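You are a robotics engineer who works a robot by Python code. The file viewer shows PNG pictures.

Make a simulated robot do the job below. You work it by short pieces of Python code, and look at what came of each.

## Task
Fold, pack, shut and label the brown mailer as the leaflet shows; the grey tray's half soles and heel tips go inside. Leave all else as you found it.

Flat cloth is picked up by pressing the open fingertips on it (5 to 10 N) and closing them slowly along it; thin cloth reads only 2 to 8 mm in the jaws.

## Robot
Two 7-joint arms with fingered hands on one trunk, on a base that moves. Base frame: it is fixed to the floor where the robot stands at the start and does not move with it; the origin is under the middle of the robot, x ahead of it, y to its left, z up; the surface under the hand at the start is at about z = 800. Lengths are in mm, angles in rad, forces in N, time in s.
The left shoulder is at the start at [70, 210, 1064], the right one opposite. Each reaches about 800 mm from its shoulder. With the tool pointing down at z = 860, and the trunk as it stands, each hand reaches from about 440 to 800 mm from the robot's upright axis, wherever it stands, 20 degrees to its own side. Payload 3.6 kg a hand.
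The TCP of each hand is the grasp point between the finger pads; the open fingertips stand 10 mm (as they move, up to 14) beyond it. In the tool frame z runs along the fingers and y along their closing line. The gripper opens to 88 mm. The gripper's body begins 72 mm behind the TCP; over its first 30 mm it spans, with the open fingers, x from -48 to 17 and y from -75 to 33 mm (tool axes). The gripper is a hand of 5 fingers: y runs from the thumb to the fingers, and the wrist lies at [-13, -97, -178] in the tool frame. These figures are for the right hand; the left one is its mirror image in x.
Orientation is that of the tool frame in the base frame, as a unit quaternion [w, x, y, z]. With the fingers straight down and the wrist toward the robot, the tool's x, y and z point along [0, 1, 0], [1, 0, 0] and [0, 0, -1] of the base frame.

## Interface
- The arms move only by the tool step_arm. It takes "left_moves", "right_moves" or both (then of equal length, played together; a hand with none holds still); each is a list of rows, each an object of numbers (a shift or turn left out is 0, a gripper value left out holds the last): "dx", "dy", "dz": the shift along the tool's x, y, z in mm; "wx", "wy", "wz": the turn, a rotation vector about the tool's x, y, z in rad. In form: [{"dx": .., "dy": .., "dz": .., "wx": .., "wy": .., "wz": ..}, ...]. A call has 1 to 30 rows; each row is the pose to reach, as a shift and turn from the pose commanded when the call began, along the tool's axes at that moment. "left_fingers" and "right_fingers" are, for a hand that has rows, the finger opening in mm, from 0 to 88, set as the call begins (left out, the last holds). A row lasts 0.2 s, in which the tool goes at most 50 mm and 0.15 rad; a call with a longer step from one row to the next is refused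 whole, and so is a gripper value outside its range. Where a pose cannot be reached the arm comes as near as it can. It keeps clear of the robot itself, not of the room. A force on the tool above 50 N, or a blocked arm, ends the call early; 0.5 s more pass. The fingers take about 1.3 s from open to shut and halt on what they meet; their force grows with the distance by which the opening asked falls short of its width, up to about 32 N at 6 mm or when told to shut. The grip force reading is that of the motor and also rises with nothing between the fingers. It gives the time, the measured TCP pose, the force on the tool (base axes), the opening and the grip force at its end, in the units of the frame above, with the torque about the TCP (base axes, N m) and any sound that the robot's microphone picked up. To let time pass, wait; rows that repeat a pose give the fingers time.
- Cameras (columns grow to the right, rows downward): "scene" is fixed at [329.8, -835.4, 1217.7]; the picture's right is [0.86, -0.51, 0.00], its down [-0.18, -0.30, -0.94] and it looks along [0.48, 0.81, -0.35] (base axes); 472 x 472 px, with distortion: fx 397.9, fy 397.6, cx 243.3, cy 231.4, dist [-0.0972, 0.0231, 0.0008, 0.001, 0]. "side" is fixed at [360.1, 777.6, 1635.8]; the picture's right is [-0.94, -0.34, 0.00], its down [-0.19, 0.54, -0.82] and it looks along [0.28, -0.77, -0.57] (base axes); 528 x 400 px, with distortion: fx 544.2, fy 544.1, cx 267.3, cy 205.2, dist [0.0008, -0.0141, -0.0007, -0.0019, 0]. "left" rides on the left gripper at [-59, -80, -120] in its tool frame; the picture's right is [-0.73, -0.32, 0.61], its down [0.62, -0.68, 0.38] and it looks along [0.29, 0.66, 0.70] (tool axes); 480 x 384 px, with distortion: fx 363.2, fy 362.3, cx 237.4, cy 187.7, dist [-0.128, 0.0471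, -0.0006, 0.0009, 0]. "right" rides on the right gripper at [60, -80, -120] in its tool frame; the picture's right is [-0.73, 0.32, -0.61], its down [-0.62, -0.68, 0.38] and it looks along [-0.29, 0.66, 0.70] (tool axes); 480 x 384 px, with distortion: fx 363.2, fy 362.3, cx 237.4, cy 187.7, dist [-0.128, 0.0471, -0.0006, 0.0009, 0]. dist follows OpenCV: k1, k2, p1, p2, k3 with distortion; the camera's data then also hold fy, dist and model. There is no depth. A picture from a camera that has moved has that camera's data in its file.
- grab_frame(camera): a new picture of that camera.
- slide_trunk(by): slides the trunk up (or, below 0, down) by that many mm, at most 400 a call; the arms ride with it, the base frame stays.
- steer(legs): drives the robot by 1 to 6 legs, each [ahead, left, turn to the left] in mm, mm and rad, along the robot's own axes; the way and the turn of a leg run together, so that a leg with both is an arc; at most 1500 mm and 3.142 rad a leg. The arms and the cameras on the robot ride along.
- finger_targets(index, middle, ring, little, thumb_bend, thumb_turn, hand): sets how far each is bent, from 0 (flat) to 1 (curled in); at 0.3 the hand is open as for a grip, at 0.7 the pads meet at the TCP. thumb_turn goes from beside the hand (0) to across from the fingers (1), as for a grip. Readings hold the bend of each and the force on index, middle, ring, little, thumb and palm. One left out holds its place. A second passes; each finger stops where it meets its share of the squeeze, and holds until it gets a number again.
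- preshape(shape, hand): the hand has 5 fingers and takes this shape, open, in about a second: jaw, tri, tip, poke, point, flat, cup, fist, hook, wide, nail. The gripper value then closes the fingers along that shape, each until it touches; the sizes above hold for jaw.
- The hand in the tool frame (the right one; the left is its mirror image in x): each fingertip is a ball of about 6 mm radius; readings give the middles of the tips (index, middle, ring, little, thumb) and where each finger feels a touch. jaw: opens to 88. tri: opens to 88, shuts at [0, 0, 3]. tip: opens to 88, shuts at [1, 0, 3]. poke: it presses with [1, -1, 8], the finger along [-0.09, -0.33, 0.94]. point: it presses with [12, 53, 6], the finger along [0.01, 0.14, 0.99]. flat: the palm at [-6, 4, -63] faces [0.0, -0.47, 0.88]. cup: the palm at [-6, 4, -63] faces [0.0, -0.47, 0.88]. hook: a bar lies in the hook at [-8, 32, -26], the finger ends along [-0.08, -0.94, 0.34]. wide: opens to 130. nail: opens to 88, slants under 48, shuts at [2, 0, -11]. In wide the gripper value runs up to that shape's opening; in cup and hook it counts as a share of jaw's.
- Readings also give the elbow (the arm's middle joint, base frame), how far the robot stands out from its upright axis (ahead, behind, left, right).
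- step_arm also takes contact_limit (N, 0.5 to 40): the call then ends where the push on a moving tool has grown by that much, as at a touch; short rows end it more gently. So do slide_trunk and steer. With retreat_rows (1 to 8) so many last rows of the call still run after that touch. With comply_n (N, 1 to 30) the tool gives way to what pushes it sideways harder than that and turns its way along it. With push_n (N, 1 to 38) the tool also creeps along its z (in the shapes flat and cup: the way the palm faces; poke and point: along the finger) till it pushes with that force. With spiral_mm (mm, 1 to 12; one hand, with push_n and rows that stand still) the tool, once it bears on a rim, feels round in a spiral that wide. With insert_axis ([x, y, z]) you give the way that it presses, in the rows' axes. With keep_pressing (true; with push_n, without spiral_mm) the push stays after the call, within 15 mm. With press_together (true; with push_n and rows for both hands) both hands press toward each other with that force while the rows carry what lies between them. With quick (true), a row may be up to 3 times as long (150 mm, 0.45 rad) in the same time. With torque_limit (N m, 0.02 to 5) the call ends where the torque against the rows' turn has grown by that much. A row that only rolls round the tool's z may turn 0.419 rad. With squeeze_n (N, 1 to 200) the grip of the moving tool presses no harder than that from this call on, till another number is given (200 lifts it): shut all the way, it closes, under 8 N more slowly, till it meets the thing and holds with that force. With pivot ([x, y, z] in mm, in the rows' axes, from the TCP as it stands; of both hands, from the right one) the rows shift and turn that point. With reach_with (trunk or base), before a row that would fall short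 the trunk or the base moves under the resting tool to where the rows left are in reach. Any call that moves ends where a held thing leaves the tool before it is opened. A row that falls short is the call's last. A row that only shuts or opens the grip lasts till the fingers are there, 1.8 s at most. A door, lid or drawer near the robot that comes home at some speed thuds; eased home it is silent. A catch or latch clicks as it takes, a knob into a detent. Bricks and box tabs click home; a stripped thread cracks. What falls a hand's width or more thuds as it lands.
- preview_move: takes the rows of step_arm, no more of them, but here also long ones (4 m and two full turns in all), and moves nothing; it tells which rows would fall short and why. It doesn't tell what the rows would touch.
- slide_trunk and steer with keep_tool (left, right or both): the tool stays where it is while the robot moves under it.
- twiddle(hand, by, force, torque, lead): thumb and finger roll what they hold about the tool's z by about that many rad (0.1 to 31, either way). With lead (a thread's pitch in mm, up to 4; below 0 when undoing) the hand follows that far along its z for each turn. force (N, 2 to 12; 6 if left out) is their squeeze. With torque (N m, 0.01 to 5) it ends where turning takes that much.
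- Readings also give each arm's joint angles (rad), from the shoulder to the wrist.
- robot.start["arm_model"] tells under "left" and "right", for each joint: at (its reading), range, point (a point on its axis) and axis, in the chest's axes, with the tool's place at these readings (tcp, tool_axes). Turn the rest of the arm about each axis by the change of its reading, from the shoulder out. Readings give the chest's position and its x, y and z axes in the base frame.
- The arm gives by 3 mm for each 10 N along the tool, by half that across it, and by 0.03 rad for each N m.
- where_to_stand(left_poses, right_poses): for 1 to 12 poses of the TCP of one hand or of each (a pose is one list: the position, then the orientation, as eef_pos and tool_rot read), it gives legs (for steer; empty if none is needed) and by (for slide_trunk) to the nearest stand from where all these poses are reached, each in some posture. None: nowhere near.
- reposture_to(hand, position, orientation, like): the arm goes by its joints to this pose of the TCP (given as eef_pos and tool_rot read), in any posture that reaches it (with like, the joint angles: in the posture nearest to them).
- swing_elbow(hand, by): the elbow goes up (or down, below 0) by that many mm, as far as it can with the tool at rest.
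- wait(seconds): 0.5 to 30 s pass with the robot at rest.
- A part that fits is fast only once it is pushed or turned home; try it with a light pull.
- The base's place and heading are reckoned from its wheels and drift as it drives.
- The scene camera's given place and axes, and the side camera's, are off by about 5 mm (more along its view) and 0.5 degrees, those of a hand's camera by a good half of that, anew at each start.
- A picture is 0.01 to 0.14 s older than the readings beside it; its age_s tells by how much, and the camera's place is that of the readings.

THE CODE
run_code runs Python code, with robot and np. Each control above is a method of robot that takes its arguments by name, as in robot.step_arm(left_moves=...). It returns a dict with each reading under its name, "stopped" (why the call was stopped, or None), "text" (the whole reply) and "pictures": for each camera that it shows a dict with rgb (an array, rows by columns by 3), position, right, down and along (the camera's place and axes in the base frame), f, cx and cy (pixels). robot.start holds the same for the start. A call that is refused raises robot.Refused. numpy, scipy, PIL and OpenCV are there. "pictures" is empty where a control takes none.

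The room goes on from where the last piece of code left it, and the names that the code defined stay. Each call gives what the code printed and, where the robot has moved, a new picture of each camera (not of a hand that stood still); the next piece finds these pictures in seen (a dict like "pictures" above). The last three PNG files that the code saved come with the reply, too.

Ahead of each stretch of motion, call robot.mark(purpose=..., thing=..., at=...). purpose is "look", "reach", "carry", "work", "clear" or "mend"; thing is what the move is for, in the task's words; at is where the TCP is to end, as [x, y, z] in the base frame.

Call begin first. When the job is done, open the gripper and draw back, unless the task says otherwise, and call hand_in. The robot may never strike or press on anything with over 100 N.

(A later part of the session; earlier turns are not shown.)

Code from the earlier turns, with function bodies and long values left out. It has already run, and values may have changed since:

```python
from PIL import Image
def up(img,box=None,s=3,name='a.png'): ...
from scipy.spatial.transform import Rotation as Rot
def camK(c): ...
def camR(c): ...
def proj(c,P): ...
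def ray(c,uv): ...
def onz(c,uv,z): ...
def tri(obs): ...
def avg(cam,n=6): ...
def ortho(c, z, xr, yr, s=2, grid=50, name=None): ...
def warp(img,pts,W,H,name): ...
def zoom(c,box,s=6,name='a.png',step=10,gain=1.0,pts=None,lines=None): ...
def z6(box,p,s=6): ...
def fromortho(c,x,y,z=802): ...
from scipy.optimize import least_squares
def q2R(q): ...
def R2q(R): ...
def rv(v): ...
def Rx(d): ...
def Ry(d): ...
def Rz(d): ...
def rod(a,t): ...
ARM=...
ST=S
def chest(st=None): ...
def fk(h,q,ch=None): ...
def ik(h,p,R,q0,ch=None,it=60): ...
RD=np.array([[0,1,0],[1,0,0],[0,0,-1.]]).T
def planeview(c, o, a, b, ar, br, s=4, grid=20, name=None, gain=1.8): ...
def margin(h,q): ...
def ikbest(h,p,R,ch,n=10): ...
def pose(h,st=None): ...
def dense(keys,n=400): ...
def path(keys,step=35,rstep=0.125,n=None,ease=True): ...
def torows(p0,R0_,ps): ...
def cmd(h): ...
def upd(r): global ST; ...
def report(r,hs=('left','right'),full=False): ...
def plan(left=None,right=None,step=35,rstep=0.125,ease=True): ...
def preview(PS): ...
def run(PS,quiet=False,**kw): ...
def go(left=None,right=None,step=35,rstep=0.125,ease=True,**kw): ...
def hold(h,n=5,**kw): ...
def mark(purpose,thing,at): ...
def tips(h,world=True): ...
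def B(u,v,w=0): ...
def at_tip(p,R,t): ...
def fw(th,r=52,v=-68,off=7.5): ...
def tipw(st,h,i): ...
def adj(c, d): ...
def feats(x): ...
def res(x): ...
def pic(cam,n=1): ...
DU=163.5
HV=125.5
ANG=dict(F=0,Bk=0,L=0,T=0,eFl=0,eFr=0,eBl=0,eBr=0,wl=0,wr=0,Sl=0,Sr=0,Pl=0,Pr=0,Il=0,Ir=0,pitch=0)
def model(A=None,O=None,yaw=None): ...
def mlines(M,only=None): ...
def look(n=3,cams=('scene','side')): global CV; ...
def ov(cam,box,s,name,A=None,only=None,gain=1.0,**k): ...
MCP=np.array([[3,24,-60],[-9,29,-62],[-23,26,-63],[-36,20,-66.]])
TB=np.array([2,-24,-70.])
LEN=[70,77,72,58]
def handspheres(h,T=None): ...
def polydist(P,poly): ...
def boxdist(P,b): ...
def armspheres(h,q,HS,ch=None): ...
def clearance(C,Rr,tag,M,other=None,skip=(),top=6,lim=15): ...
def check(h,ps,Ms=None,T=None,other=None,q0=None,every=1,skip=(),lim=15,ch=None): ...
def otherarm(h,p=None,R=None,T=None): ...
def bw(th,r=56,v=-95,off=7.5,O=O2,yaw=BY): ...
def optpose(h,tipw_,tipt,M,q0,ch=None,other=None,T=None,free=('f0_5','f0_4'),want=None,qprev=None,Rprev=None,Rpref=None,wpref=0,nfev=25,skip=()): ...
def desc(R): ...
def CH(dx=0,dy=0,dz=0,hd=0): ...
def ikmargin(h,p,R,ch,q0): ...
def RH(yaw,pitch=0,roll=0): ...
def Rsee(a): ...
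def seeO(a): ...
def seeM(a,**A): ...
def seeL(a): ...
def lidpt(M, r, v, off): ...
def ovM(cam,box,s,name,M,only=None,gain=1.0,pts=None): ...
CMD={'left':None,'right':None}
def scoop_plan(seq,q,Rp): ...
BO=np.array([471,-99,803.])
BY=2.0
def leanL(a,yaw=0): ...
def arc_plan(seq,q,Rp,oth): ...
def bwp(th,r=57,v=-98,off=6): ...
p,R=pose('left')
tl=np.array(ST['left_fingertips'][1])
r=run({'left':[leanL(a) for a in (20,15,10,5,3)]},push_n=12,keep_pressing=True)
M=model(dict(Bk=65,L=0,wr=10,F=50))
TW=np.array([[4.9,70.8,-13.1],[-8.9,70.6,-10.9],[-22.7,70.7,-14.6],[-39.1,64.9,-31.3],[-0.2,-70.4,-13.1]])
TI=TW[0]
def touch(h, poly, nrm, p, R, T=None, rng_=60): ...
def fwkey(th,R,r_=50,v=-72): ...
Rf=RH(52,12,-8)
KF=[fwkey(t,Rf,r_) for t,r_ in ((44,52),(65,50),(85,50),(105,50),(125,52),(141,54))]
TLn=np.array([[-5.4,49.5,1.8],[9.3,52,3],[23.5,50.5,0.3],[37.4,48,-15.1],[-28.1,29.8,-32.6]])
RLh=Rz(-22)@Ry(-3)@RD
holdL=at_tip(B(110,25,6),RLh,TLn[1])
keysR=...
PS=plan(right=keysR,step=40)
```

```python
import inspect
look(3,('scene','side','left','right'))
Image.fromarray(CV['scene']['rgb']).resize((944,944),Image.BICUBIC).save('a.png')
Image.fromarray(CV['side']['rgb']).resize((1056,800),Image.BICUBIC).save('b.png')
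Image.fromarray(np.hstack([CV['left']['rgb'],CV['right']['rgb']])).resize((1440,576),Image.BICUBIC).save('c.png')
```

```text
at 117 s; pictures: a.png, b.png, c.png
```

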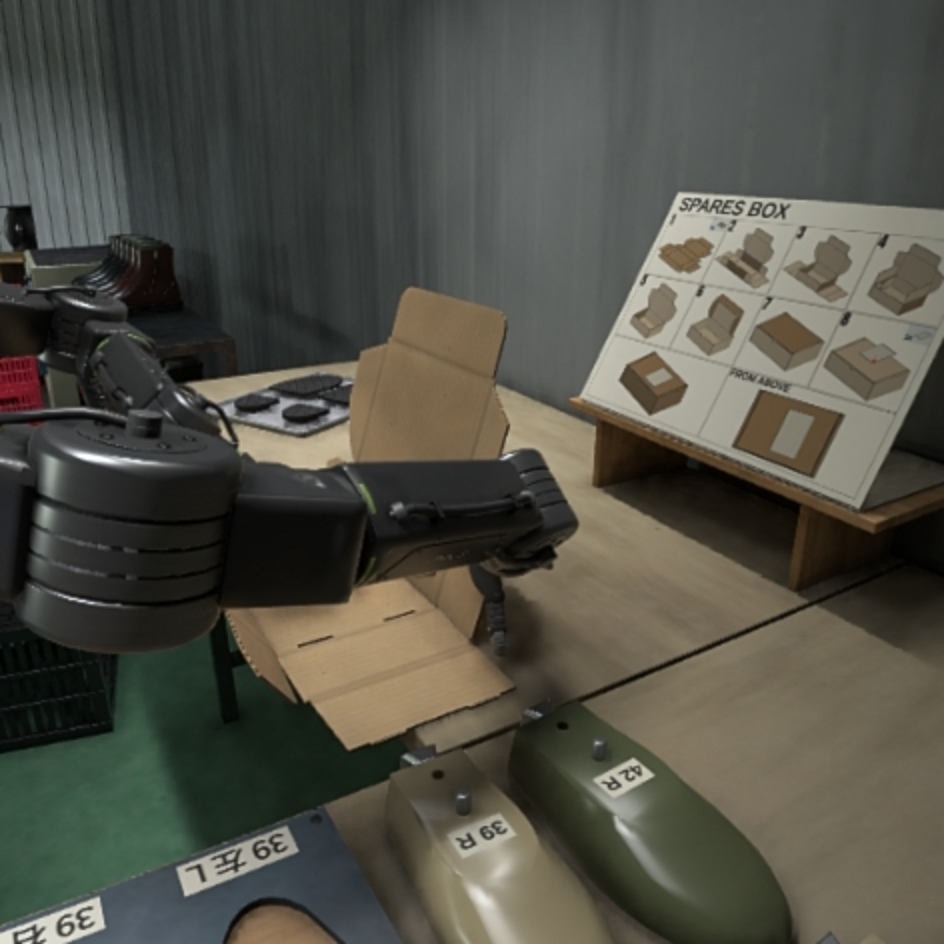

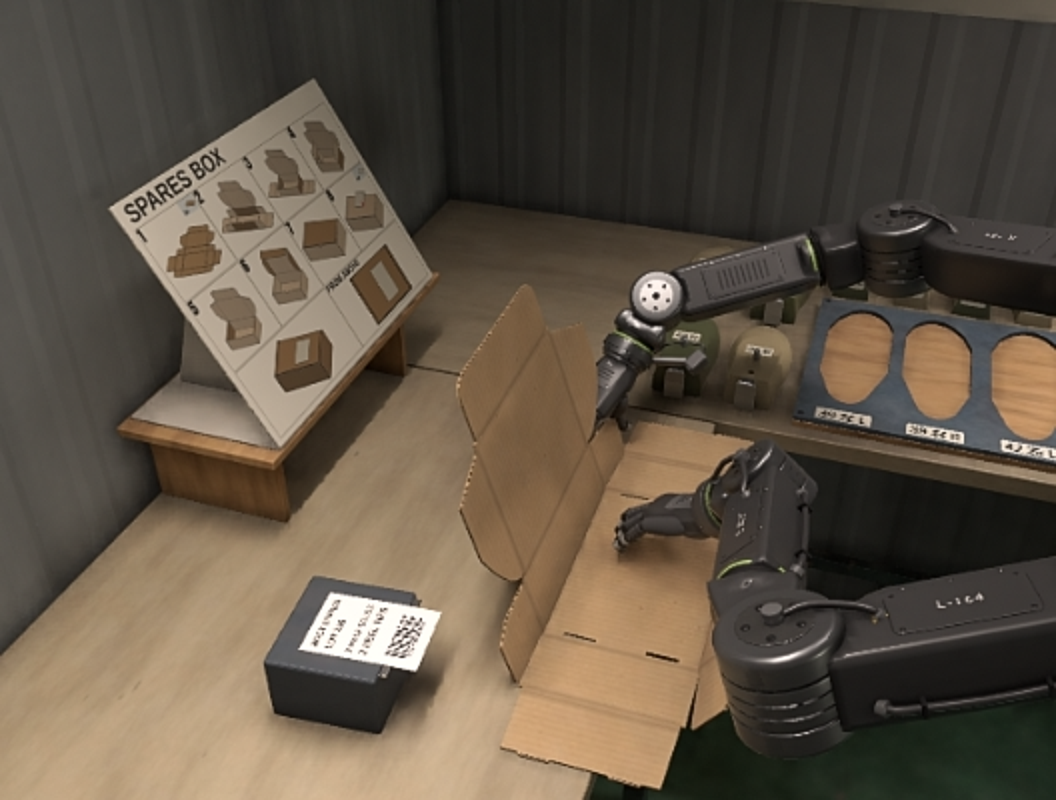

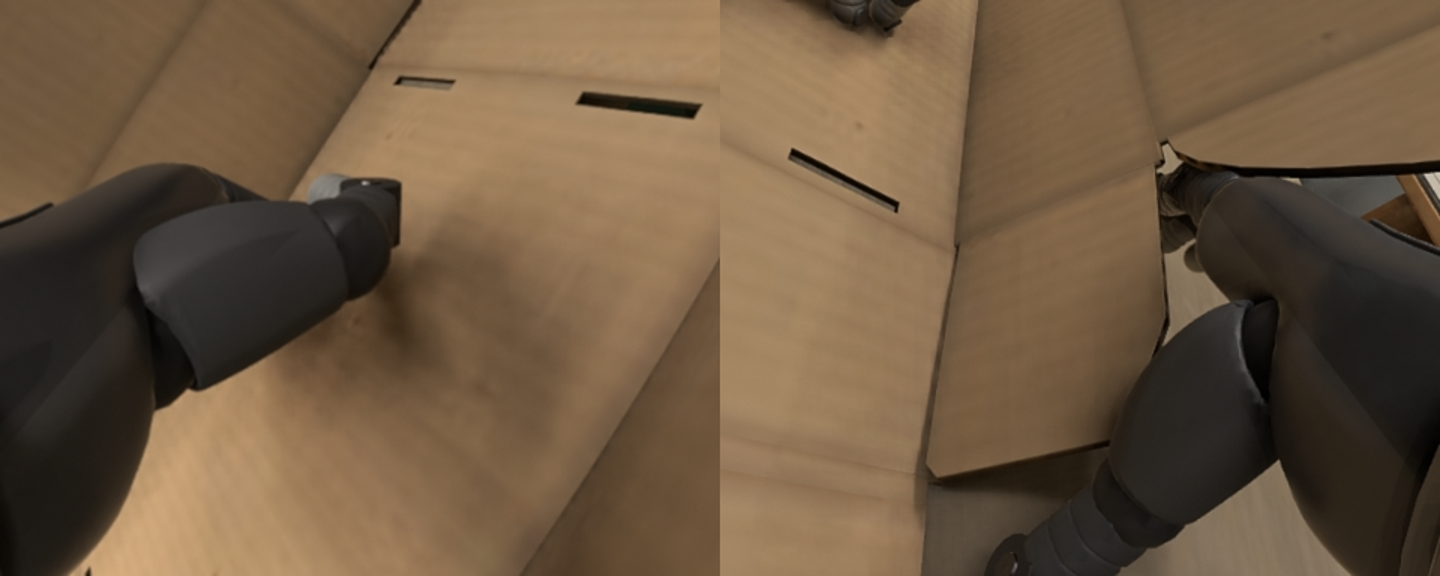

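```python
print(desc(RLh),holdL[0],HV,DU,MCP,TB,LEN)
print({k:v for k,v in ST.items() if 'stand' in k or 'chest' in k or 'reach' in k or 'base' in k or 'trunk' in k})
print(list(ST.keys()))
def earkey(h,name,wall,e,R,s=55,hh=24,T=None,ti=0,extra=0):
    wk='F' if name[1]=='F' else 'Bk'
    M=model({wk:wall,name:e}); P=M[name]
    d=(P[1]-P[0]); d/=np.linalg.norm(d); up=P[4]-P[0]; up/=np.linalg.norm(up)
    P2=model({wk:wall,name:e-1})[name]; n=P2[1]-P[1]; n/=np.linalg.norm(n)
    c=P[0]+s*d+(hh-2)*up
    T=np.array(ST[h+'_fingertips']) if T is None else T
    p=at_tip(c+7.5*n,R,T[ti])[0]
    k,tg=touch(h,P,n,p,R,T,40)
    return (k[0]+extra*n,R),tg,M
for e,R in ((0,RH(72,0)),(30,RH(75,8)),(60,RH(75,15)),(90,RH(70,18)),(120,RH(60,20)),(143,RH(55,20))):
    k,tg,M=earkey('right','eBr',62,e,R,T=TW,s=57)
    print(e,tg,np.round(k[0]+R@TW[0]),end=' ')
    check('right',[k],M,TW,otherarm('left',*holdL,T=TLn),lim=12)
for e,R in ((-5,RH(45,15)),(30,RH(55,18)),(60,RH(70,20)),(90,RH(85,20)),(120,RH(90,20)),(143,RH(95,20))):
    k,tg,M=earkey('right','eFr',52,e,R,T=TW,s=57,ti=1)
    print(e,tg,np.round(k[0]+R@TW[0]),end=' ')
    check('right',[k],M,TW,otherarm('left',*holdL,T=TLn),lim=12)
```

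```text
yaw -22 pitch -3 roll 0 [528.3 -59.3 809.3] 125.5 163.5 [[  3.  24. -60.]
 [ -9.  29. -62.]
 [-23.  26. -63.]
 [-36.  20. -66.]] [  2. -24. -70.] [70, 77, 72, 58]
{'trunk travel left (down, up)': [-656.0, 284.0], 'stands out': [701.0, 267.0, 369.0, 430.0], 'chest position': [28.9, -99.1, 1119.0], 'chest axes': [[1.0, -0.0019, 0.0004], [0.0019, 1.0, 0.0001], [-0.0004, -0.0001, 1.0]]}
['stopped', 'text', 't', 'left_eef_pos', 'left_tool_rot', 'left_ft_force', 'left_ft_torque', 'left_width', 'left_finger_force', 'left_shape', 'left_bend', 'left_finger forces', 'left_fingertips', 'left_joint angles', 'left_elbow', 'right_eef_pos', 'right_tool_rot', 'right_ft_force', 'right_ft_torque', 'right_width', 'right_finger_force', 'right_shape', 'right_bend', 'right_finger forces', 'right_fingertips', 'right_joint angles', 'right_elbow', 'trunk travel left (down, up)', 'robot x, y, heading', 'stands out', 'chest position', 'chest axes', 'pictures', 'arm_model', 'right_touch', "left joints allow a turn about the tool's z of", "right joints allow a turn about the tool's z of", 'left_mean force', 'left_still pressing with', 'left_touch', 'right_mean force', 'taken', 'stopped (left hand)', 'stopped in row 5 (right hand)', 'stopped in row 11 (right hand)', 'stopped in row 4 (right hand)', 'stopped in row 2 (right hand)']
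0 f0_2 [ 679. -272.  810.] 0 [ 662. -341.  797.] ik 0/0 m0.34 j6 [(0.5, 'eBr', 'f0_2'), (1.4, 'table', 'f1_5'), (3.6, 'table2', 'f4_5')]
30 f0_2 [ 640. -274.  831.] 0 [ 626. -345.  828.] ik 0/0 m0.38 j6 [(0.6, 'eBr', 'f0_2')]
60 f0_3 [ 612. -255.  845.] 0 [ 599. -326.  851.] ik 0/0 m0.40 j6 [(0.5, 'eBr', 'f0_3')]
90 f0_5 [ 600. -226.  851.] 0 [ 580. -294.  860.] ik 0/0 m0.45 j6 [(0.5, 'eBr', 'f0_5')]
120 f1_4 [ 602. -196.  849.] 0 [ 571. -260.  861.] ik 0/0 m0.44 j3 [(0.6, 'eBr', 'f1_4')]
143 f2_5 [ 609. -180.  845.] 0 [ 573. -241.  857.] ik 0/0 m0.39 j3 [(0.5, 'eBr', 'f2_5')]
-5 f3_3 [ 414. -266.  794.] 0 [ 367. -321.  799.] ik 0/0 m0.14 j3 [(0.6, 'eFr', 'f3_3')]
30 f1_2 [ 453. -279.  825.] 0 [ 416. -340.  834.] ik 0/0 m0.24 j3 [(0.5, 'eFr', 'f1_2')]
60 f1_3 [ 479. -265.  847.] 0 [ 460. -333.  859.] ik 0/0 m0.39 j3 [(0.5, 'eFr', 'f1_3')]
90 f1_3 [ 492. -233.  859.] 0 [ 491. -304.  871.] ik 0/0 m0.40 j6 [(0.5, 'eFr', 'f1_3')]
120 f0_5 [ 490. -204.  858.] 0 [ 495. -275.  870.] ik 0/0 m0.41 j6 [(0.5, 'eFr', 'f0_5')]
143 f0_5 [ 482. -186.  853.] 0 [ 493. -256.  864.] ik 0/0 m0.41 j6 [(0.5, 'eFr', 'f0_5')]
at 117 s; pictures: none, as the robot has not moved
```

```python
def sidept(k,S,phi,u,r,off,inner=False):
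    # point on outer wall (or inner wall), off = distance out from the outer face's mid plane
    M=model({'S'+k:S,'P'+k:phi,'I'+k:phi}); sg=1 if k=='l' else -1
    V=Rz(BY)@np.array([0,sg,0.]); W=np.array([0,0,1.]); U=Rz(BY)@np.array([1.,0,0])
    def dn(t): t=np.radians(t); return V*np.cos(t)+W*np.sin(t), W*np.cos(t)-V*np.sin(t)
    o=B(u,sg*HV,0); d,n=dn(S)
    if inner:
        o=o+69.5*d+7*dn(S+phi)[0]; d,n=dn(S+2*phi)
    return o+r*d-off*n,-n
def sidekey(h,k,S,phi,u,r,R,inner=False,T=None,ti=0,A=None):
    a={'S'+k:S,'P'+k:phi,'I'+k:phi}; a.update(A or {}); M=model(a)
    c,n=sidept(k,S,phi,u,r,7.5,inner); p=at_tip(c,R,T[ti])[0]
    key,tg=touch(h,M[('I' if inner else 'S')+k],n,p,R,T,40)
    return key,tg,M
oL=otherarm('left',*holdL,T=TLn)
A0=dict(F=52,Bk=62,eFr=72,eBr=72); A1=dict(F=52,Bk=62,eFr=90,eBr=90)
for S_,phi,u,r,R,inn,A in ((0,0,22,58,RH(15,-40),0,A0),(25,0,25,58,RH(18,-35),0,A0),(50,0,28,58,RH(24,-28),0,A0),(75,0,32,58,RH(28,-22),0,A1),(90,0,35,58,RH(30,-18),0,A1),(90,0,45,45,RH(32,-15),1,A1),(90,15,55,50,RH(28,-18),1,A1),(90,25,62,50,RH(20,-20),1,A1),(90,35,68,50,RH(12,-22),1,A1),(90,35,110,50,RH(10,-18),1,dict(A1,F=90)),(90,45,110,50,RH(10,-12),1,dict(A1,F=90,Bk=90))):
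    k,tg,M=sidekey('right','r',S_,phi,u,r,R,inn,TW,0,A)
    print(S_,phi,tg,np.round(k[0]+R@TW[0]),'thumb',np.round(Rz(-BY)@(k[0]+R@TW[4]-BO)),end=' ')
    check('right',[k],M,TW,oL,lim=12)
```

```text
0 0 f1_3 [ 499. -282.  780.] thumb [ -82. -213. -114.] 0 [ 456. -298.  724.] ik 0/0 m0.30 j6 [(-8.6, 'table2', 'wrist'), (-2.6, 'Ir', 'f1_3'), (0.6, 'Sr', 'f1_3')]
25 0 f0_3 [ 502. -283.  812.] thumb [ -85. -222.  -72.] 0 [ 456. -304.  760.] ik 0/0 m0.23 j3 [(-0.8, 'Ir', 'f1_3'), (0.4, 'Sr', 'f0_3'), (7.4, 'table2', 'wrist')]
50 0 f0_4 [ 505. -269.  840.] thumb [ -86. -223.  -29.] 0 [ 455. -296.  796.] ik 0/0 m0.12 j3 [(-0.5, 'Ir', 'f0_3'), (0.5, 'Sr', 'f0_4')]
75 0 f0_5 [ 508. -246.  857.] thumb [ -83. -210.    1.] 0 [ 457. -278.  818.] ik 0/0 m0.08 j5 [(0.5, 'Sr', 'f0_5'), (4.0, 'Ir', 'f0_4')]
90 0 f0_5 [ 511. -231.  861.] thumb [ -81. -201.   14.] 0 [ 458. -267.  827.] ik 6/2 m0.03 j3 [(1.4, 'Sr', 'f0_5'), (3.4, 'eFr', 'f0_5'), (10.0, 'Ir', 'f0_4')]
90 0 f0_5 [ 521. -230.  924.] thumb [ -71. -206.   85.] 0 [ 468. -269.  894.] ik 0/0 m0.13 j4 [(0.5, 'Ir', 'f0_5')]
90 15 f0_5 [ 530. -202.  926.] thumb [ -63. -169.   80.] 0 [ 476. -236.  892.] ik 25/8 m0.03 j3 [(-3.7, 'Ir', 'f0_5')]
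90 25 f0_5 [ 536. -186.  917.] thumb [ -63. -135.   65.] 0 [ 479. -212.  880.] ik 25/8 m0.03 j3 [(-1.9, 'Ir', 'f0_5')]
90 35 f0_5 [ 542. -174.  902.] thumb [ -60. -105.   47.] 0 [ 483. -191.  864.] ik 18/5 m0.03 j5 [(-4.7, 'Ir', 'f0_5')]
90 35 f0_5 [ 584. -172.  902.] thumb [ -22. -101.   56.] 0 [ 522. -188.  868.] ik 42/14 m0.03 j3 [(-6.8, 'Ir', 'f0_5'), (5.2, 'Sr', 'f2_5'), (10.3, 'F', 'f4_0'), (11.6, 'eFr', 'f4_0')]
90 45 f1_5 [ 583. -166.  887.] thumb [-26. -95.  55.] 0 [ 519. -182.  860.] ik 49/18 m0.03 j3 [(-7.4, 'Ir', 'f1_4'), (-6.6, 'Sr', 'f2_5'), (-2.8, 'eBr', 'f2_5'), (4.9, 'F', 'f4_0'), (5.3, 'eFr', 'f4_0')]
at 117 s; pictures: none, as the robot has not moved
```

```python
print(np.round(ARM['right']['rg'],2))
cp,cR=chest()
q0=np.array(ST['right_joint angles'])
tests=[((499,-282,780),RH(12,-40)),((511,-231,861),RH(25,-18)),((530,-202,926),RH(25,-18)),((542,-174,902),RH(12,-22)),((583,-166,887),RH(10,-12)),((560,-190,850),RH(88,-15))]
import time; t0=time.time()
for dx in (0,-70):
  for dy in (0,70,140):
    for dz in (-100,0,100):
        ch=(cp+[dx,dy,dz],cR); out=[]; q=q0
        for tp,R in tests:
            p=at_tip(tp,R,TW[0])[0]; q,m=ikmargin('right',p,R,ch,q); out.append(round(float(m),2))
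        print(dx,dy,dz,out)
print(time.time()-t0)
```

```text
[[-1.1  3. ]
 [-0.4  2.6]
 [-2.6  2.6]
 [ 0.   2.5]
 [-2.9  2.9]
 [-1.4  1.4]
 [-3.   3. ]]
0 0 -100 [0.17, -63.78, -98.8, -92.49, -137.1, 0.4]
0 0 0 [0.38, -11.32, -47.15, -29.12, -35.0, 0.44]
0 0 100 [0.5, 0.13, -3.72, -6.15, -26.66, 0.46]
0 70 -100 [0.24, 0.06, 0.01, -40.78, -71.81, -21.77]
0 70 0 [0.5, -12.64, -47.5, -31.36, -80.5, 0.32]
0 70 100 [0.63, 0.26, 0.0, 0.01, -45.09, 0.3]
0 140 -100 [0.36, 0.19, 0.17, -3.43, -35.93, -23.72]
0 140 0 [0.65, 0.32, 0.22, 0.0, -21.57, -70.87]
0 140 100 [0.5, 0.49, 0.0, 0.11, -26.5, 0.1]
-70 0 -100 [0.36, -61.03, -85.83, -96.9, -129.24, 0.21]
-70 0 0 [0.5, -15.28, -45.59, -61.77, -99.8, 0.24]
-70 0 100 [0.64, 0.06, -7.95, -26.07, -34.64, -5.47]
-70 70 -100 [0.42, -62.01, -86.45, -82.97, -119.12, 0.06]
-70 70 0 [0.65, -8.69, -39.88, -40.97, -82.63, 0.07]
-70 70 100 [0.95, 0.23, 0.0, -8.37, -50.44, -16.73]
-70 140 -100 [0.53, 0.41, 0.23, -9.5, -40.14, -67.18]
-70 140 0 [0.84, -7.68, -39.0, -27.45, -68.77, -12.81]
-70 140 100 [0.5, 0.5, 0.09, 0.01, -31.08, -34.37]
11.597063779830933
at 117 s; pictures: none, as the robot has not moved
```

```python
def allik(h,p,R,ch=None,n=30,seed=0):
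    rng=np.random.default_rng(seed); rg=ARM[h]['rg']; out=[]
    for i in range(n):
        q0=rg[:,0]+(rg[:,1]-rg[:,0])*rng.uniform(.1,.9,7)
        q,ep,er,pts=ik(h,np.array(p,float),R,q0,ch,50)
        if ep<1.5 and er<1: out.append((q,margin(h,q).min(),pts[3]))
    return out
for tp,R in tests[1:]:
    p=at_tip(tp,R,TW[0])[0]; sol=allik('right',p,R,n=40)
    print(tp,desc(R),'wrist',np.round(p+R@[-13,-97,-178]),len(sol))
    for q,m,e in sorted(sol,key=lambda s:-s[1])[:6]: print('   ',np.round(q,2),round(m,2),np.round(e))
print(np.round(fk('right',q0)[2]))
```

```text
(511, -231, 861) yaw 25 pitch -18 roll 0 wrist [ 328. -336.  966.] 25
    [ 0.6  1.2 -1.1  2.4  0.2 -0.8  1.1] 0.14 [ 180. -585. 1011.]
    [ 0.7  1.2 -1.2  2.4  0.2 -0.8  1.1] 0.14 [ 186. -586. 1020.]
    [ 1.6  1.2 -2.2  2.4 -0.1 -0.8  1.6] 0.14 [ 240. -581. 1100.]
    [ 0.2  1.1 -0.7  2.4  0.3 -0.8  0.8] 0.14 [ 156. -572.  972.]
    [ 1.7  1.1 -2.3  2.4 -0.1 -0.8  1.7] 0.14 [ 249. -576. 1114.]
    [-0.1  0.7 -0.3  2.4 -2.7  1.  -2.9] 0.14 [ 102. -500.  878.]
(530, -202, 926) yaw 25 pitch -18 roll 0 wrist [ 347. -307. 1031.] 18
    [ 0.8  1.1 -1.1  2.4  0.4 -1.   1. ] 0.09 [ 223. -572. 1022.]
    [ 0.2  0.7 -0.4  2.4 -2.6  1.3 -2.7] 0.09 [ 175. -498.  890.]
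    [ 0.6  1.  -0.9  2.4 -2.7  1.1 -2.3] 0.09 [ 210. -562.  985.]
    [ 0.4  0.9 -0.6  2.4 -2.7  1.1 -2.5] 0.09 [ 195. -541.  943.]
    [ 1.5  1.1 -1.9  2.4  0.3 -0.9  1.3] 0.09 [ 250. -575. 1098.]
    [ 1.8  1.1 -2.2  2.4  0.2 -0.8  1.5] 0.09 [ 265. -565. 1142.]
(542, -174, 902) yaw 12 pitch -22 roll 0 wrist [ 333. -237.  992.] 10
    [-0.1 -0.2 -0.2  2.4 -0.1 -1.3 -0.2] 0.13 [  97. -240.  819.]
    [ 1.5  0.8 -2.1  2.4  0.1 -1.3  1.8] 0.12 [ 329. -509. 1099.]
    [ 1.5  0.8 -2.   2.4  0.1 -1.3  1.7] 0.11 [ 323. -514. 1084.]
    [-0.1 -0.3 -0.1  2.4 -0.1 -1.3 -0.3] 0.09 [  93. -212.  827.]
    [ 0.6  0.8 -1.   2.4  0.  -1.3  1.1] 0.08 [ 235. -504.  925.]
    [-0.1 -0.3 -0.1  2.4 -0.1 -1.3 -0.3] 0.05 [  91. -199.  832.]
(583, -166, 887) yaw 10 pitch -12 roll 0 wrist [ 391. -218. 1013.] 9
    [ 1.8  0.6 -2.2  2.2  0.4 -1.1  1.9] 0.32 [ 357. -466. 1164.]
    [ 1.7  0.7 -2.1  2.2  0.4 -1.1  1.8] 0.26 [ 350. -482. 1133.]
    [ 1.4  0.8 -1.8  2.2  0.4 -1.2  1.6] 0.18 [ 336. -497. 1080.]
    [ 1.7  0.7 -2.1  2.2 -2.7  1.1 -1.3] 0.16 [ 354. -475. 1148.]
    [ 0.9  0.7 -1.2  2.2  0.3 -1.4  1.2] 0.03 [ 298. -493.  977.]
    [ 0.9  0.7 -1.2  2.2 -2.8  1.4 -2. ] 0.03 [ 297. -493.  976.]
(560, -190, 850) yaw 88 pitch -15 roll 0 wrist [ 571. -395.  966.] 13
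    [ 1.1  0.8 -1.3  1.3 -1.   1.1  1.8] 0.37 [ 307. -510. 1020.]
    [ 1.1  0.8 -1.2  1.3  2.1 -1.1 -1.3] 0.34 [ 305. -509. 1013.]
    [ 0.9  0.8 -1.   1.3 -1.1  1.2  1.9] 0.26 [ 299. -502.  991.]
    [ 1.7  0.7 -2.3  1.3 -0.1  0.8  1.3] 0.23 [ 346. -488. 1130.]
    [ 0.9  0.7 -1.   1.3 -1.2  1.2  1.9] 0.22 [ 297. -498.  982.]
    [ 0.8  0.6 -0.7  1.3  1.7 -1.4 -1.2] 0.06 [ 289. -475.  947.]
[[  96. -241. 1119.]
 [  96. -309. 1119.]
 [ 168. -363. 1102.]
 [ 353. -466. 1056.]
 [ 447. -457. 1029.]
 [ 622. -383.  976.]
 [ 639. -346.  939.]]
at 117 s; pictures: none, as the robot has not moved
```

```python
def track(h,keys,q0,ch=None,step=25,rstep=0.1):
    q=np.array(q0,float); rg=ARM[h]['rg']; out=[]
    for a,b in zip(keys[:-1],keys[1:]):
        worst=9
        for p,R in path([a,b],step,rstep,None,False):
            qp=q.copy()
            def f(x):
                P,Rm,pts,_=fk(h,x,ch)
                return np.r_[(P-p),300*Rot.from_matrix(Rm@R.T).as_rotvec(),6*np.maximum(0,0.45-np.minimum(x-rg[:,0],rg[:,1]-x)),1.0*(x-qp)]
            q=ik(h,np.array(p,float),R,q,ch,15)[0]
            s=least_squares(f,np.clip(q,rg[:,0]+.021,rg[:,1]-.021),bounds=(rg[:,0]+.02,rg[:,1]-.02),max_nfev=6); q=s.x; e=np.linalg.norm(s.fun[:6])
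            worst=min(worst,margin(h,q).min() if e<3 else -e)
        out.append((q.copy(),worst))
    return out
tk=[((482,-186,853),RH(95,20)),((470,-290,890),RH(60,10,10)),((455,-300,790),RH(25,-30,15)),((499,-282,782),RH(20,-35,15)),((505,-269,840),RH(28,-25,15)),((511,-231,861),RH(35,-15,15)),((521,-228,930),RH(40,-12,15)),((530,-190,935),RH(35,-15,25)),((540,-155,910),RH(25,-22,30)),((575,-152,905),RH(22,-18,28)),((575,-155,892),RH(25,-12,20)),((560,-175,880),RH(88,-25,0)),((555,-205,835),RH(90,0,0))]
ks=[at_tip(tp,R,TW[0]) for tp,R in tk]
for d in ([0,0,0],[0,0,90],[0,70,90],[-40,70,0]):
    ch=(cp+d,cR); q=ik('right',*ks[0],q0,ch)[0]
    o=track('right',ks,q,ch); print(d,[round(float(w),2) for _,w in o]); print('    j5',[round(float(q[4]),1) for q,_ in o],'j6',[round(float(q[5]),1) for q,_ in o],'j4',[round(float(q[3]),1) for q,_ in o])
```

```text
[0, 0, 0] [0.45, 0.36, 0.46, 0.39, 0.02, -16.19, 0.37, 0.36, 0.39, 0.43, 0.41, 0.43]
    j5 [1.9, 1.6, 1.8, 2.1, 2.8, 1.7, 1.6, 0.6, 0.7, 0.8, 2.4, 2.2] j6 [-1.0, 0.5, 0.7, 0.2, 0.1, -0.3, -0.2, -0.3, -0.4, -0.6, -1.0, -1.0] j4 [2.0, 2.0, 1.9, 2.1, 2.2, 2.2, 2.1, 2.2, 2.1, 2.1, 1.3, 1.4]
[0, 0, 90] [0.45, 0.45, 0.46, 0.45, 0.41, 0.04, 0.2, 0.44, 0.36, 0.09, 0.18, 0.43]
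    j5 [1.8, 2.4, 2.4, 2.4, 2.4, 2.4, 2.4, 2.3, 2.5, 2.7, 2.4, 2.1] j6 [-0.7, -0.3, -0.3, -0.0, 0.1, 0.0, -0.0, 0.3, 0.4, 0.4, -1.0, -0.9] j4 [1.9, 1.7, 1.6, 1.9, 2.0, 2.0, 2.0, 2.0, 1.9, 1.9, 1.1, 1.2]
[0, 70, 90] [0.51, 0.16, 0.45, 0.47, 0.58, 0.58, 0.59, 0.59, 0.63, 0.62, 0.18, 0.24]
    j5 [2.0, 2.4, 2.4, 2.4, 1.9, 1.8, 1.9, 1.8, 1.2, 1.0, 2.3, 2.3] j6 [-0.9, -0.5, -0.5, -0.3, -0.3, -0.5, -0.5, -0.1, -0.3, -0.5, -1.2, -1.0] j4 [1.8, 1.6, 1.5, 1.7, 1.9, 1.9, 1.9, 1.9, 1.9, 1.9, 0.9, 1.1]
[-40, 70, 0] [0.32, 0.17, 0.46, 0.49, 0.59, 0.59, 0.61, 0.55, 0.59, 0.62, 0.11, 0.15]
    j5 [2.1, 2.4, 2.4, 2.3, 1.8, 1.8, 1.9, 1.6, 1.3, 1.2, 2.4, 2.4] j6 [-1.0, -0.3, -0.3, -0.2, -0.5, -0.8, -0.7, -0.4, -0.5, -0.7, -1.3, -1.1] j4 [1.7, 1.8, 1.7, 1.9, 1.9, 1.9, 1.9, 2.0, 1.9, 1.9, 0.9, 1.0]
at 117 s; pictures: none, as the robot has not moved
```

```python
pL,RL=pose('left')
mark('reach','brown mailer base (hold it down)',holdL[0])
r=go(left=[(pL+[0,4,16],RL),(holdL[0]+[0,-6,17],RLh),(holdL[0]+[0,0,7],RLh)],step=25)
r=hold('left',4,push_n=18,keep_pressing=True)
print(tips('left')[1])
KE=[at_tip((672,-246,833),RH(72,0),TW[0]),at_tip((642,-270,834),RH(75,8),TW[0]),at_tip((613,-256,845),RH(75,15),TW[0]),at_tip((600,-226,851),RH(70,18),TW[0]),at_tip((600,-204,849),RH(63,20),TW[0])]
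PS=plan(right=KE,step=20); preview(PS)
mark('work','brown mailer back right ear',KE[-1][0])
r=run(PS)
look(2,('scene','side','right','left'))
ov('side',(200,130,400,330),4,'a.png',dict(Bk=62,eBr=112))
ov('scene',(100,130,300,380),4,'b.png',dict(Bk=62,eBr=112))
```

```text
t 118.7 stopped None [] {'left_touch': [None, [8.7, 60.6, 8.2], None, None, None], 'right_touch': [[12.9, 37.1, -62.5], None, None, None, None], "left joints allow a turn about the tool's z of": [0.698, -2.094]}
  left [528.3, -57.6, 810.6] F [-2.3, -1.5, 9.1] w 30.6 ff [0.2, 9.4, 0.0, 0.0, 0.1, 0.0]  err [ 0.   1.7 -5.7] 1.9deg q [1.3, 0.63, -1.69, 1.95, 0.64, -1.07, 1.19]
t 119.9 stopped None [] {'left_mean force': [-4.75, -1.08, 14.62], 'left_still pressing with': 18, 'left_touch': [[-4.6, 48.0, 8.0], [9.4, 60.0, 8.5], None, None, None], 'right_mean force': [0.53, -0.65, -0.53], 'right_touch': [[13.1, 38.0, -61.7], None, None, None, None], "left joints allow a turn about the tool's z of": [0.698, -2.094]}
  left [530.0, -57.4, 808.4] F [-5.9, -0.3, 16.2] w 30.2 ff [0.9, 15.6, 0.1, 0.0, 0.0, 0.0]  q [1.29, 0.63, -1.69, 1.96, 0.61, -1.06, 1.2]
[585.4 -71.1 809. ]
11 rows; every row is in reach
right fingertips at the last pose, as now bent (base frame): [[599.0, -205.0, 849.0], [612.0, -211.0, 847.0], [625.0, -216.0, 850.0], [639.0, -223.0, 868.0], [543.0, -325.0, 898.0]]
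t 122.8 stopped None [] {'left_still pressing with': 18, 'left_touch': [[-4.8, 48.6, 6.8], [8.8, 59.9, 8.3], None, None, None], 'right_touch': [None, [-8.6, 79.7, -25.6], None, None, None], "right joints allow a turn about the tool's z of": [2.094, -0.873]}
  right [571.9, -269.1, 861.3] F [-0.5, -1.5, 0.5] w 129.9 ff [0.1, 0.9, 0.1, 0.1, 0.0, 0.0]  err [-0.2  0.4  0.4] 0.1deg q [1.73, 0.67, -2.0, 1.52, 1.82, -0.96, -0.35]
at 123 s; pictures: scene, right, left, side, a.png, b.png
```

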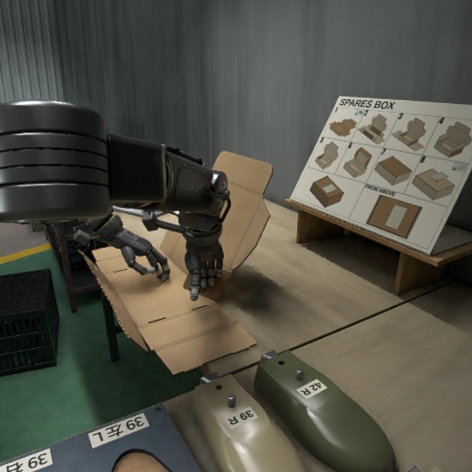

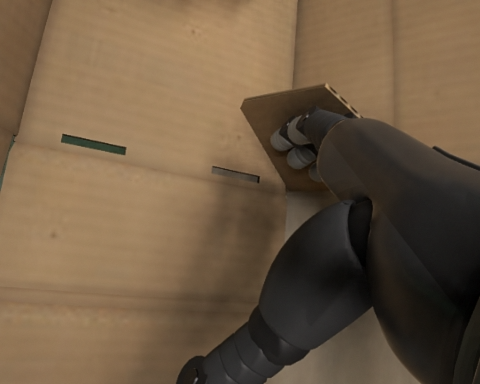

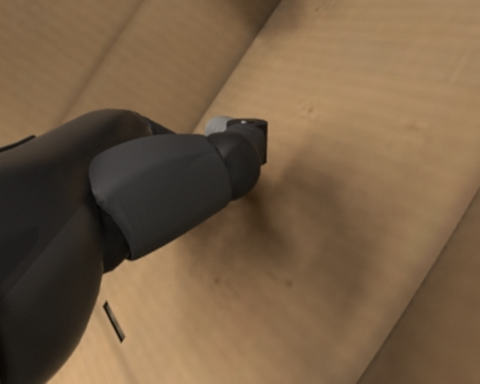

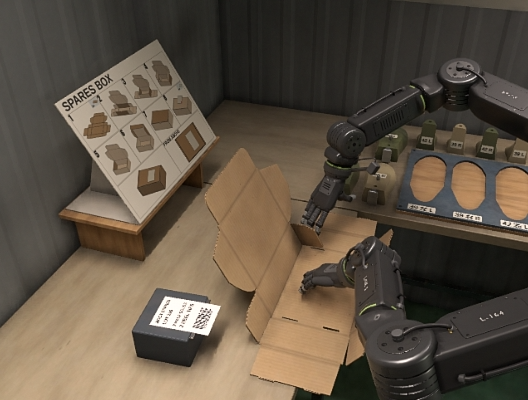

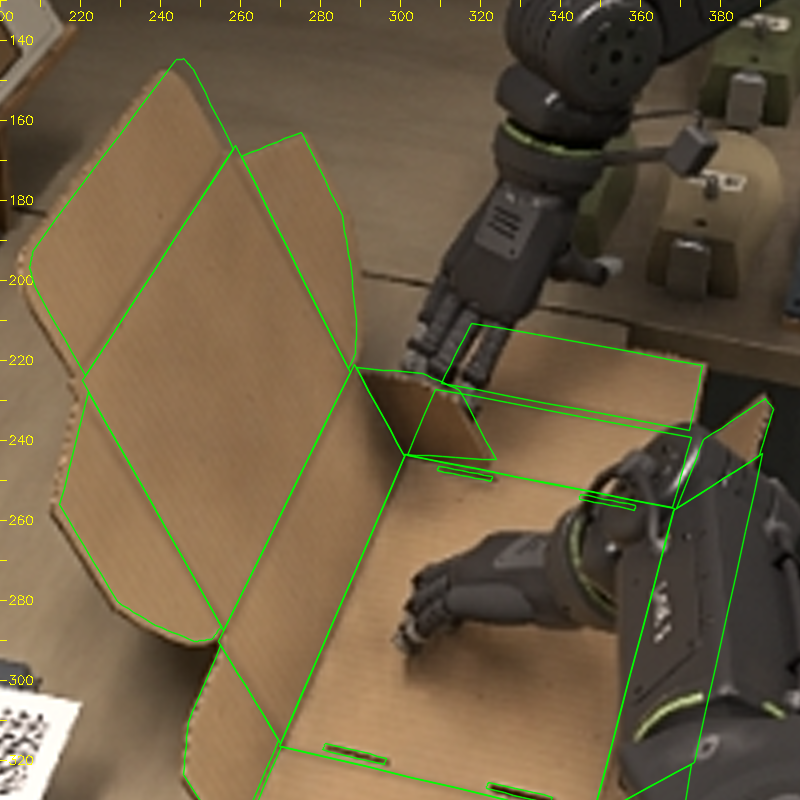

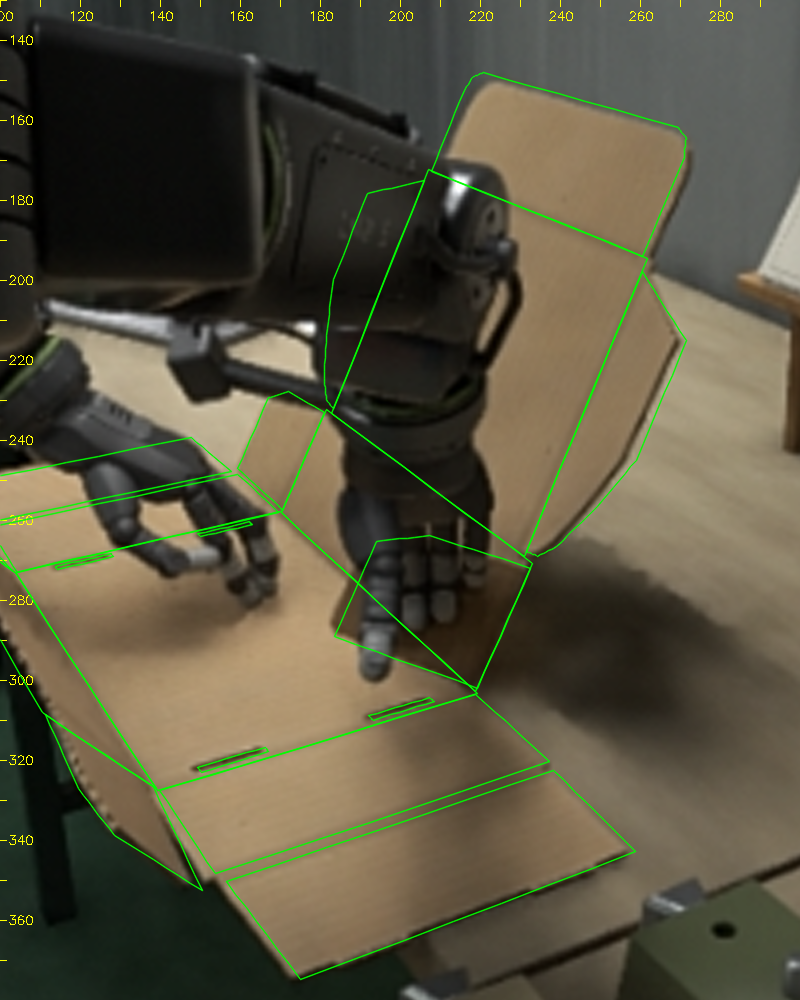

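```python
k1,tg,M=earkey('right','eBr',60,128,RH(58,20),T=TW,s=59,hh=21); k2,tg2,M=earkey('right','eBr',60,144,RH(52,20),T=TW,s=60,hh=20)
print(tg,tg2,k1[0]+k1[1]@TW[0],k2[0]+k2[1]@TW[0])
mark('work','brown mailer back right ear',k2[0])
r=go(right=[k1,k2],step=10,contact_limit=4)
look(2,('scene','side','right'))
ov('side',(200,130,400,330),4,'a.png',dict(Bk=60,eBr=143))
ov('right',(150,0,450,300),3,'b.png',dict(Bk=60,eBr=143))
```

```text
f1_4 f2_5 [ 603.7 -188.   846.9] [ 608.6 -176.2  842.7]
t 124.9 stopped None [] {'left_still pressing with': 18, 'left_touch': [[-5.2, 47.8, 6.9], [8.9, 60.0, 8.0], None, None, None], 'right_touch': [None, [-8.7, 80.7, -24.5], None, None, None], "right joints allow a turn about the tool's z of": [1.92, -0.873]}
  right [568.4, -235.9, 855.3] F [-1.1, -1.1, 0.3] w 129.9 ff [0.0, 0.7, 0.0, 0.0, 0.0, 0.0]  err [-0.3 -0.8  0.7] 0.2deg q [1.74, 0.6, -2.03, 1.56, 1.73, -0.92, -0.01]
at 125 s; pictures: scene, right, side, a.png, b.png
```

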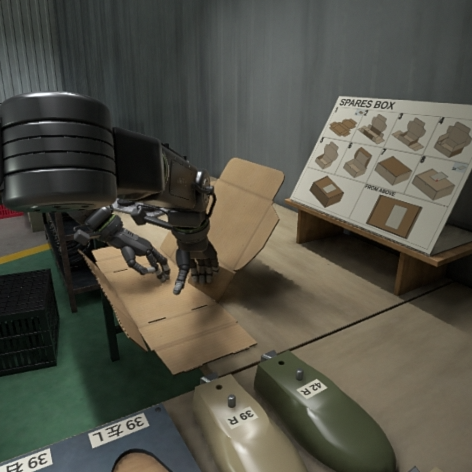

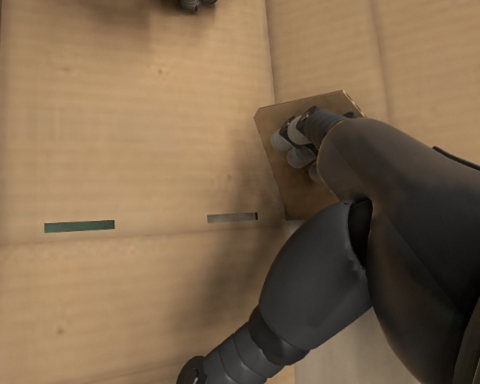

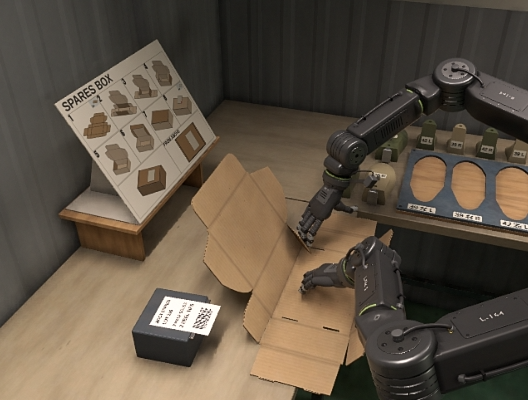

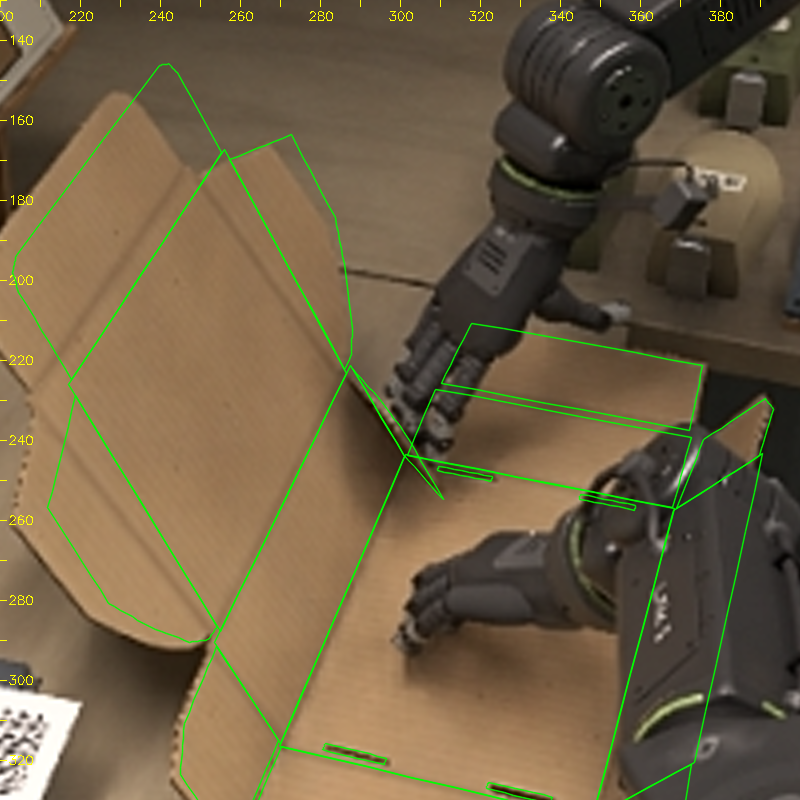

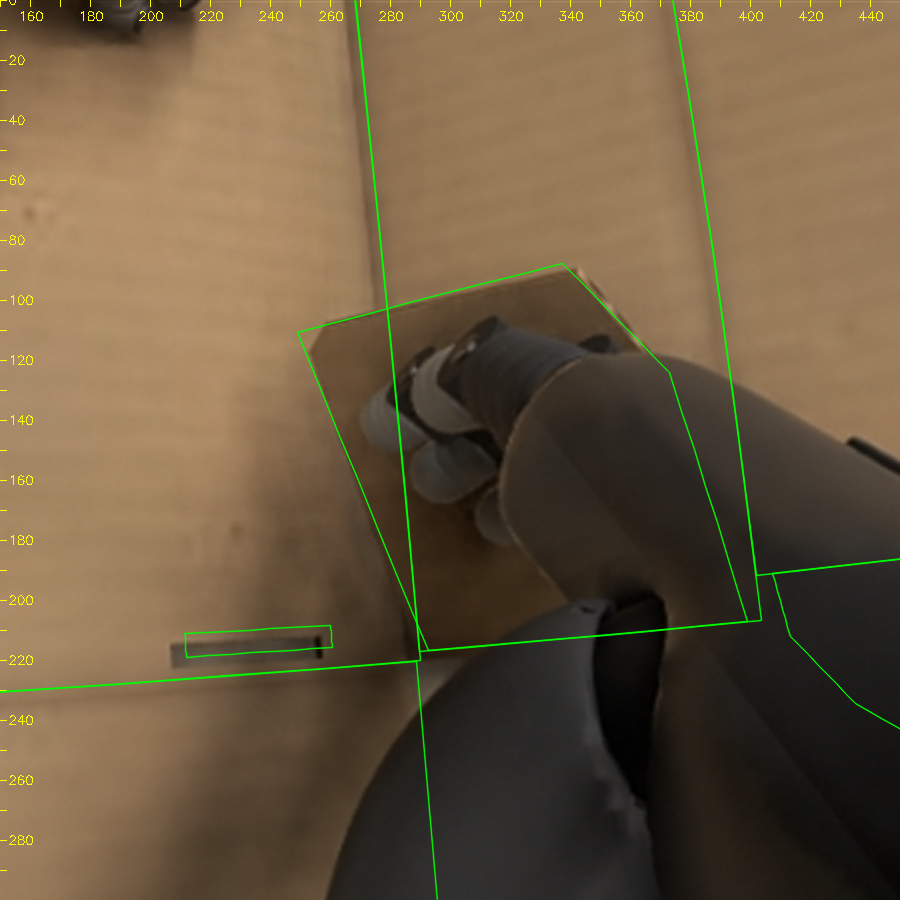

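```python
KE=[at_tip(p,R,TW[0]) for p,R in (((598,-250,865),RH(55,18)),((510,-278,897),RH(50,15)),((425,-278,888),RH(48,14)),((408,-272,845),RH(48,12)),((432,-272,826),RH(48,12)))]
KE2=[at_tip(p,R,TW[0]) for p,R in (((458,-272,830),RH(55,15)),((480,-260,845),RH(70,20)),((492,-233,857),RH(85,20)),((492,-212,857),RH(90,20)))]
P1=plan(right=KE,step=38); 
check('right',P1['right'],model(dict(F=50,Bk=55,eBr=72)),TW,otherarm('left'),lim=10)
PS=plan(right=KE+KE2,step=30); preview(PS)
```

```text
0 [ 568. -252.  858.] ik 0/0 m0.49 j6 [(-1.0, 'eBr', 'f3_3')]
1 [ 566. -287.  866.] ik 0/0 m0.48 j6 [(-5.0, 'eBr', 'f1_5')]
2 [ 556. -317.  879.] ik 0/0 m0.46 j6 [(7.7, 'eBr', 'f0_5')]
3 [ 525. -329.  892.] ik 0/0 m0.46 j6 []
4 [ 492. -335.  900.] ik 0/0 m0.45 j6 []
5 [ 457. -336.  902.] ik 0/0 m0.41 j4 []
6 [ 421. -336.  900.] ik 0/0 m0.27 j4 []
7 [ 386. -335.  895.] ik 0/0 m0.14 j4 []
8 [ 367. -331.  867.] ik 0/0 m0.07 j4 []
9 [ 372. -329.  836.] ik 0/0 m0.12 j4 [(-3.2, 'eFr', 'f1_4')]
10 [ 387. -329.  828.] ik 0/0 m0.18 j4 [(-5.1, 'eFr', 'f1_4')]
20 rows; every row is in reach
right fingertips at the last pose, as now bent (base frame): [[491.0, -212.0, 857.0], [505.0, -212.0, 855.0], [519.0, -211.0, 858.0], [535.0, -211.0, 876.0], [496.0, -345.0, 906.0]]
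at 125 s; pictures: scene, side
```

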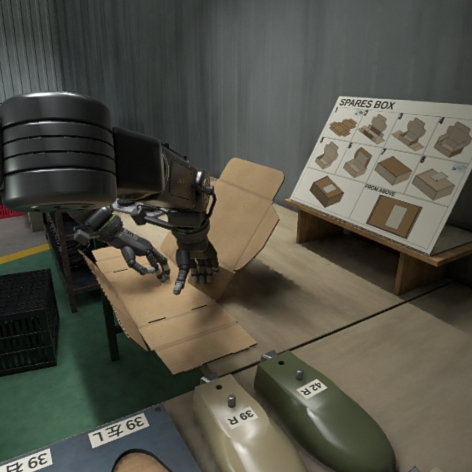

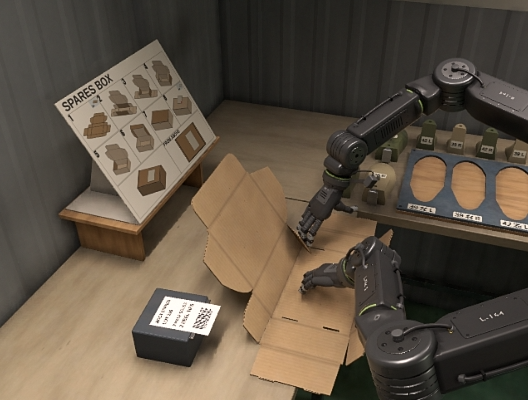

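```python
mark('work','brown mailer front right ear',KE2[-1][0])
r=run(PS)
look(2,('scene','side','right'))
ov('side',(200,130,420,330),4,'a.png',dict(Bk=56,eBr=72,F=55,eFr=110))
ov('scene',(60,130,300,380),4,'b.png',dict(Bk=56,eBr=72,F=55,eFr=110))
ov('right',(0,0,480,384),2,'c.png',dict(Bk=56,eBr=72,F=55,eFr=110))
```

```text
t 129.6 stopped None [] {'left_still pressing with': 18, 'left_touch': [[-5.6, 49.7, 6.8], [8.5, 62.0, 6.9], None, None, None], 'right_touch': [[8.7, 74.2, -15.4], None, None, None, None], "right joints allow a turn about the tool's z of": [2.443, -1.047]}
  right [495.7, -283.1, 868.8] F [-0.1, -2.2, 0.6] w 129.5 ff [1.2, 0.0, 0.0, 0.0, 0.0, 0.1]  err [-1.2 -0.1 -0.1] 0.5deg q [1.76, 0.84, -1.99, 1.83, 1.82, -1.04, -0.7]
at 130 s; pictures: scene, right, side, a.png, b.png, c.png
```

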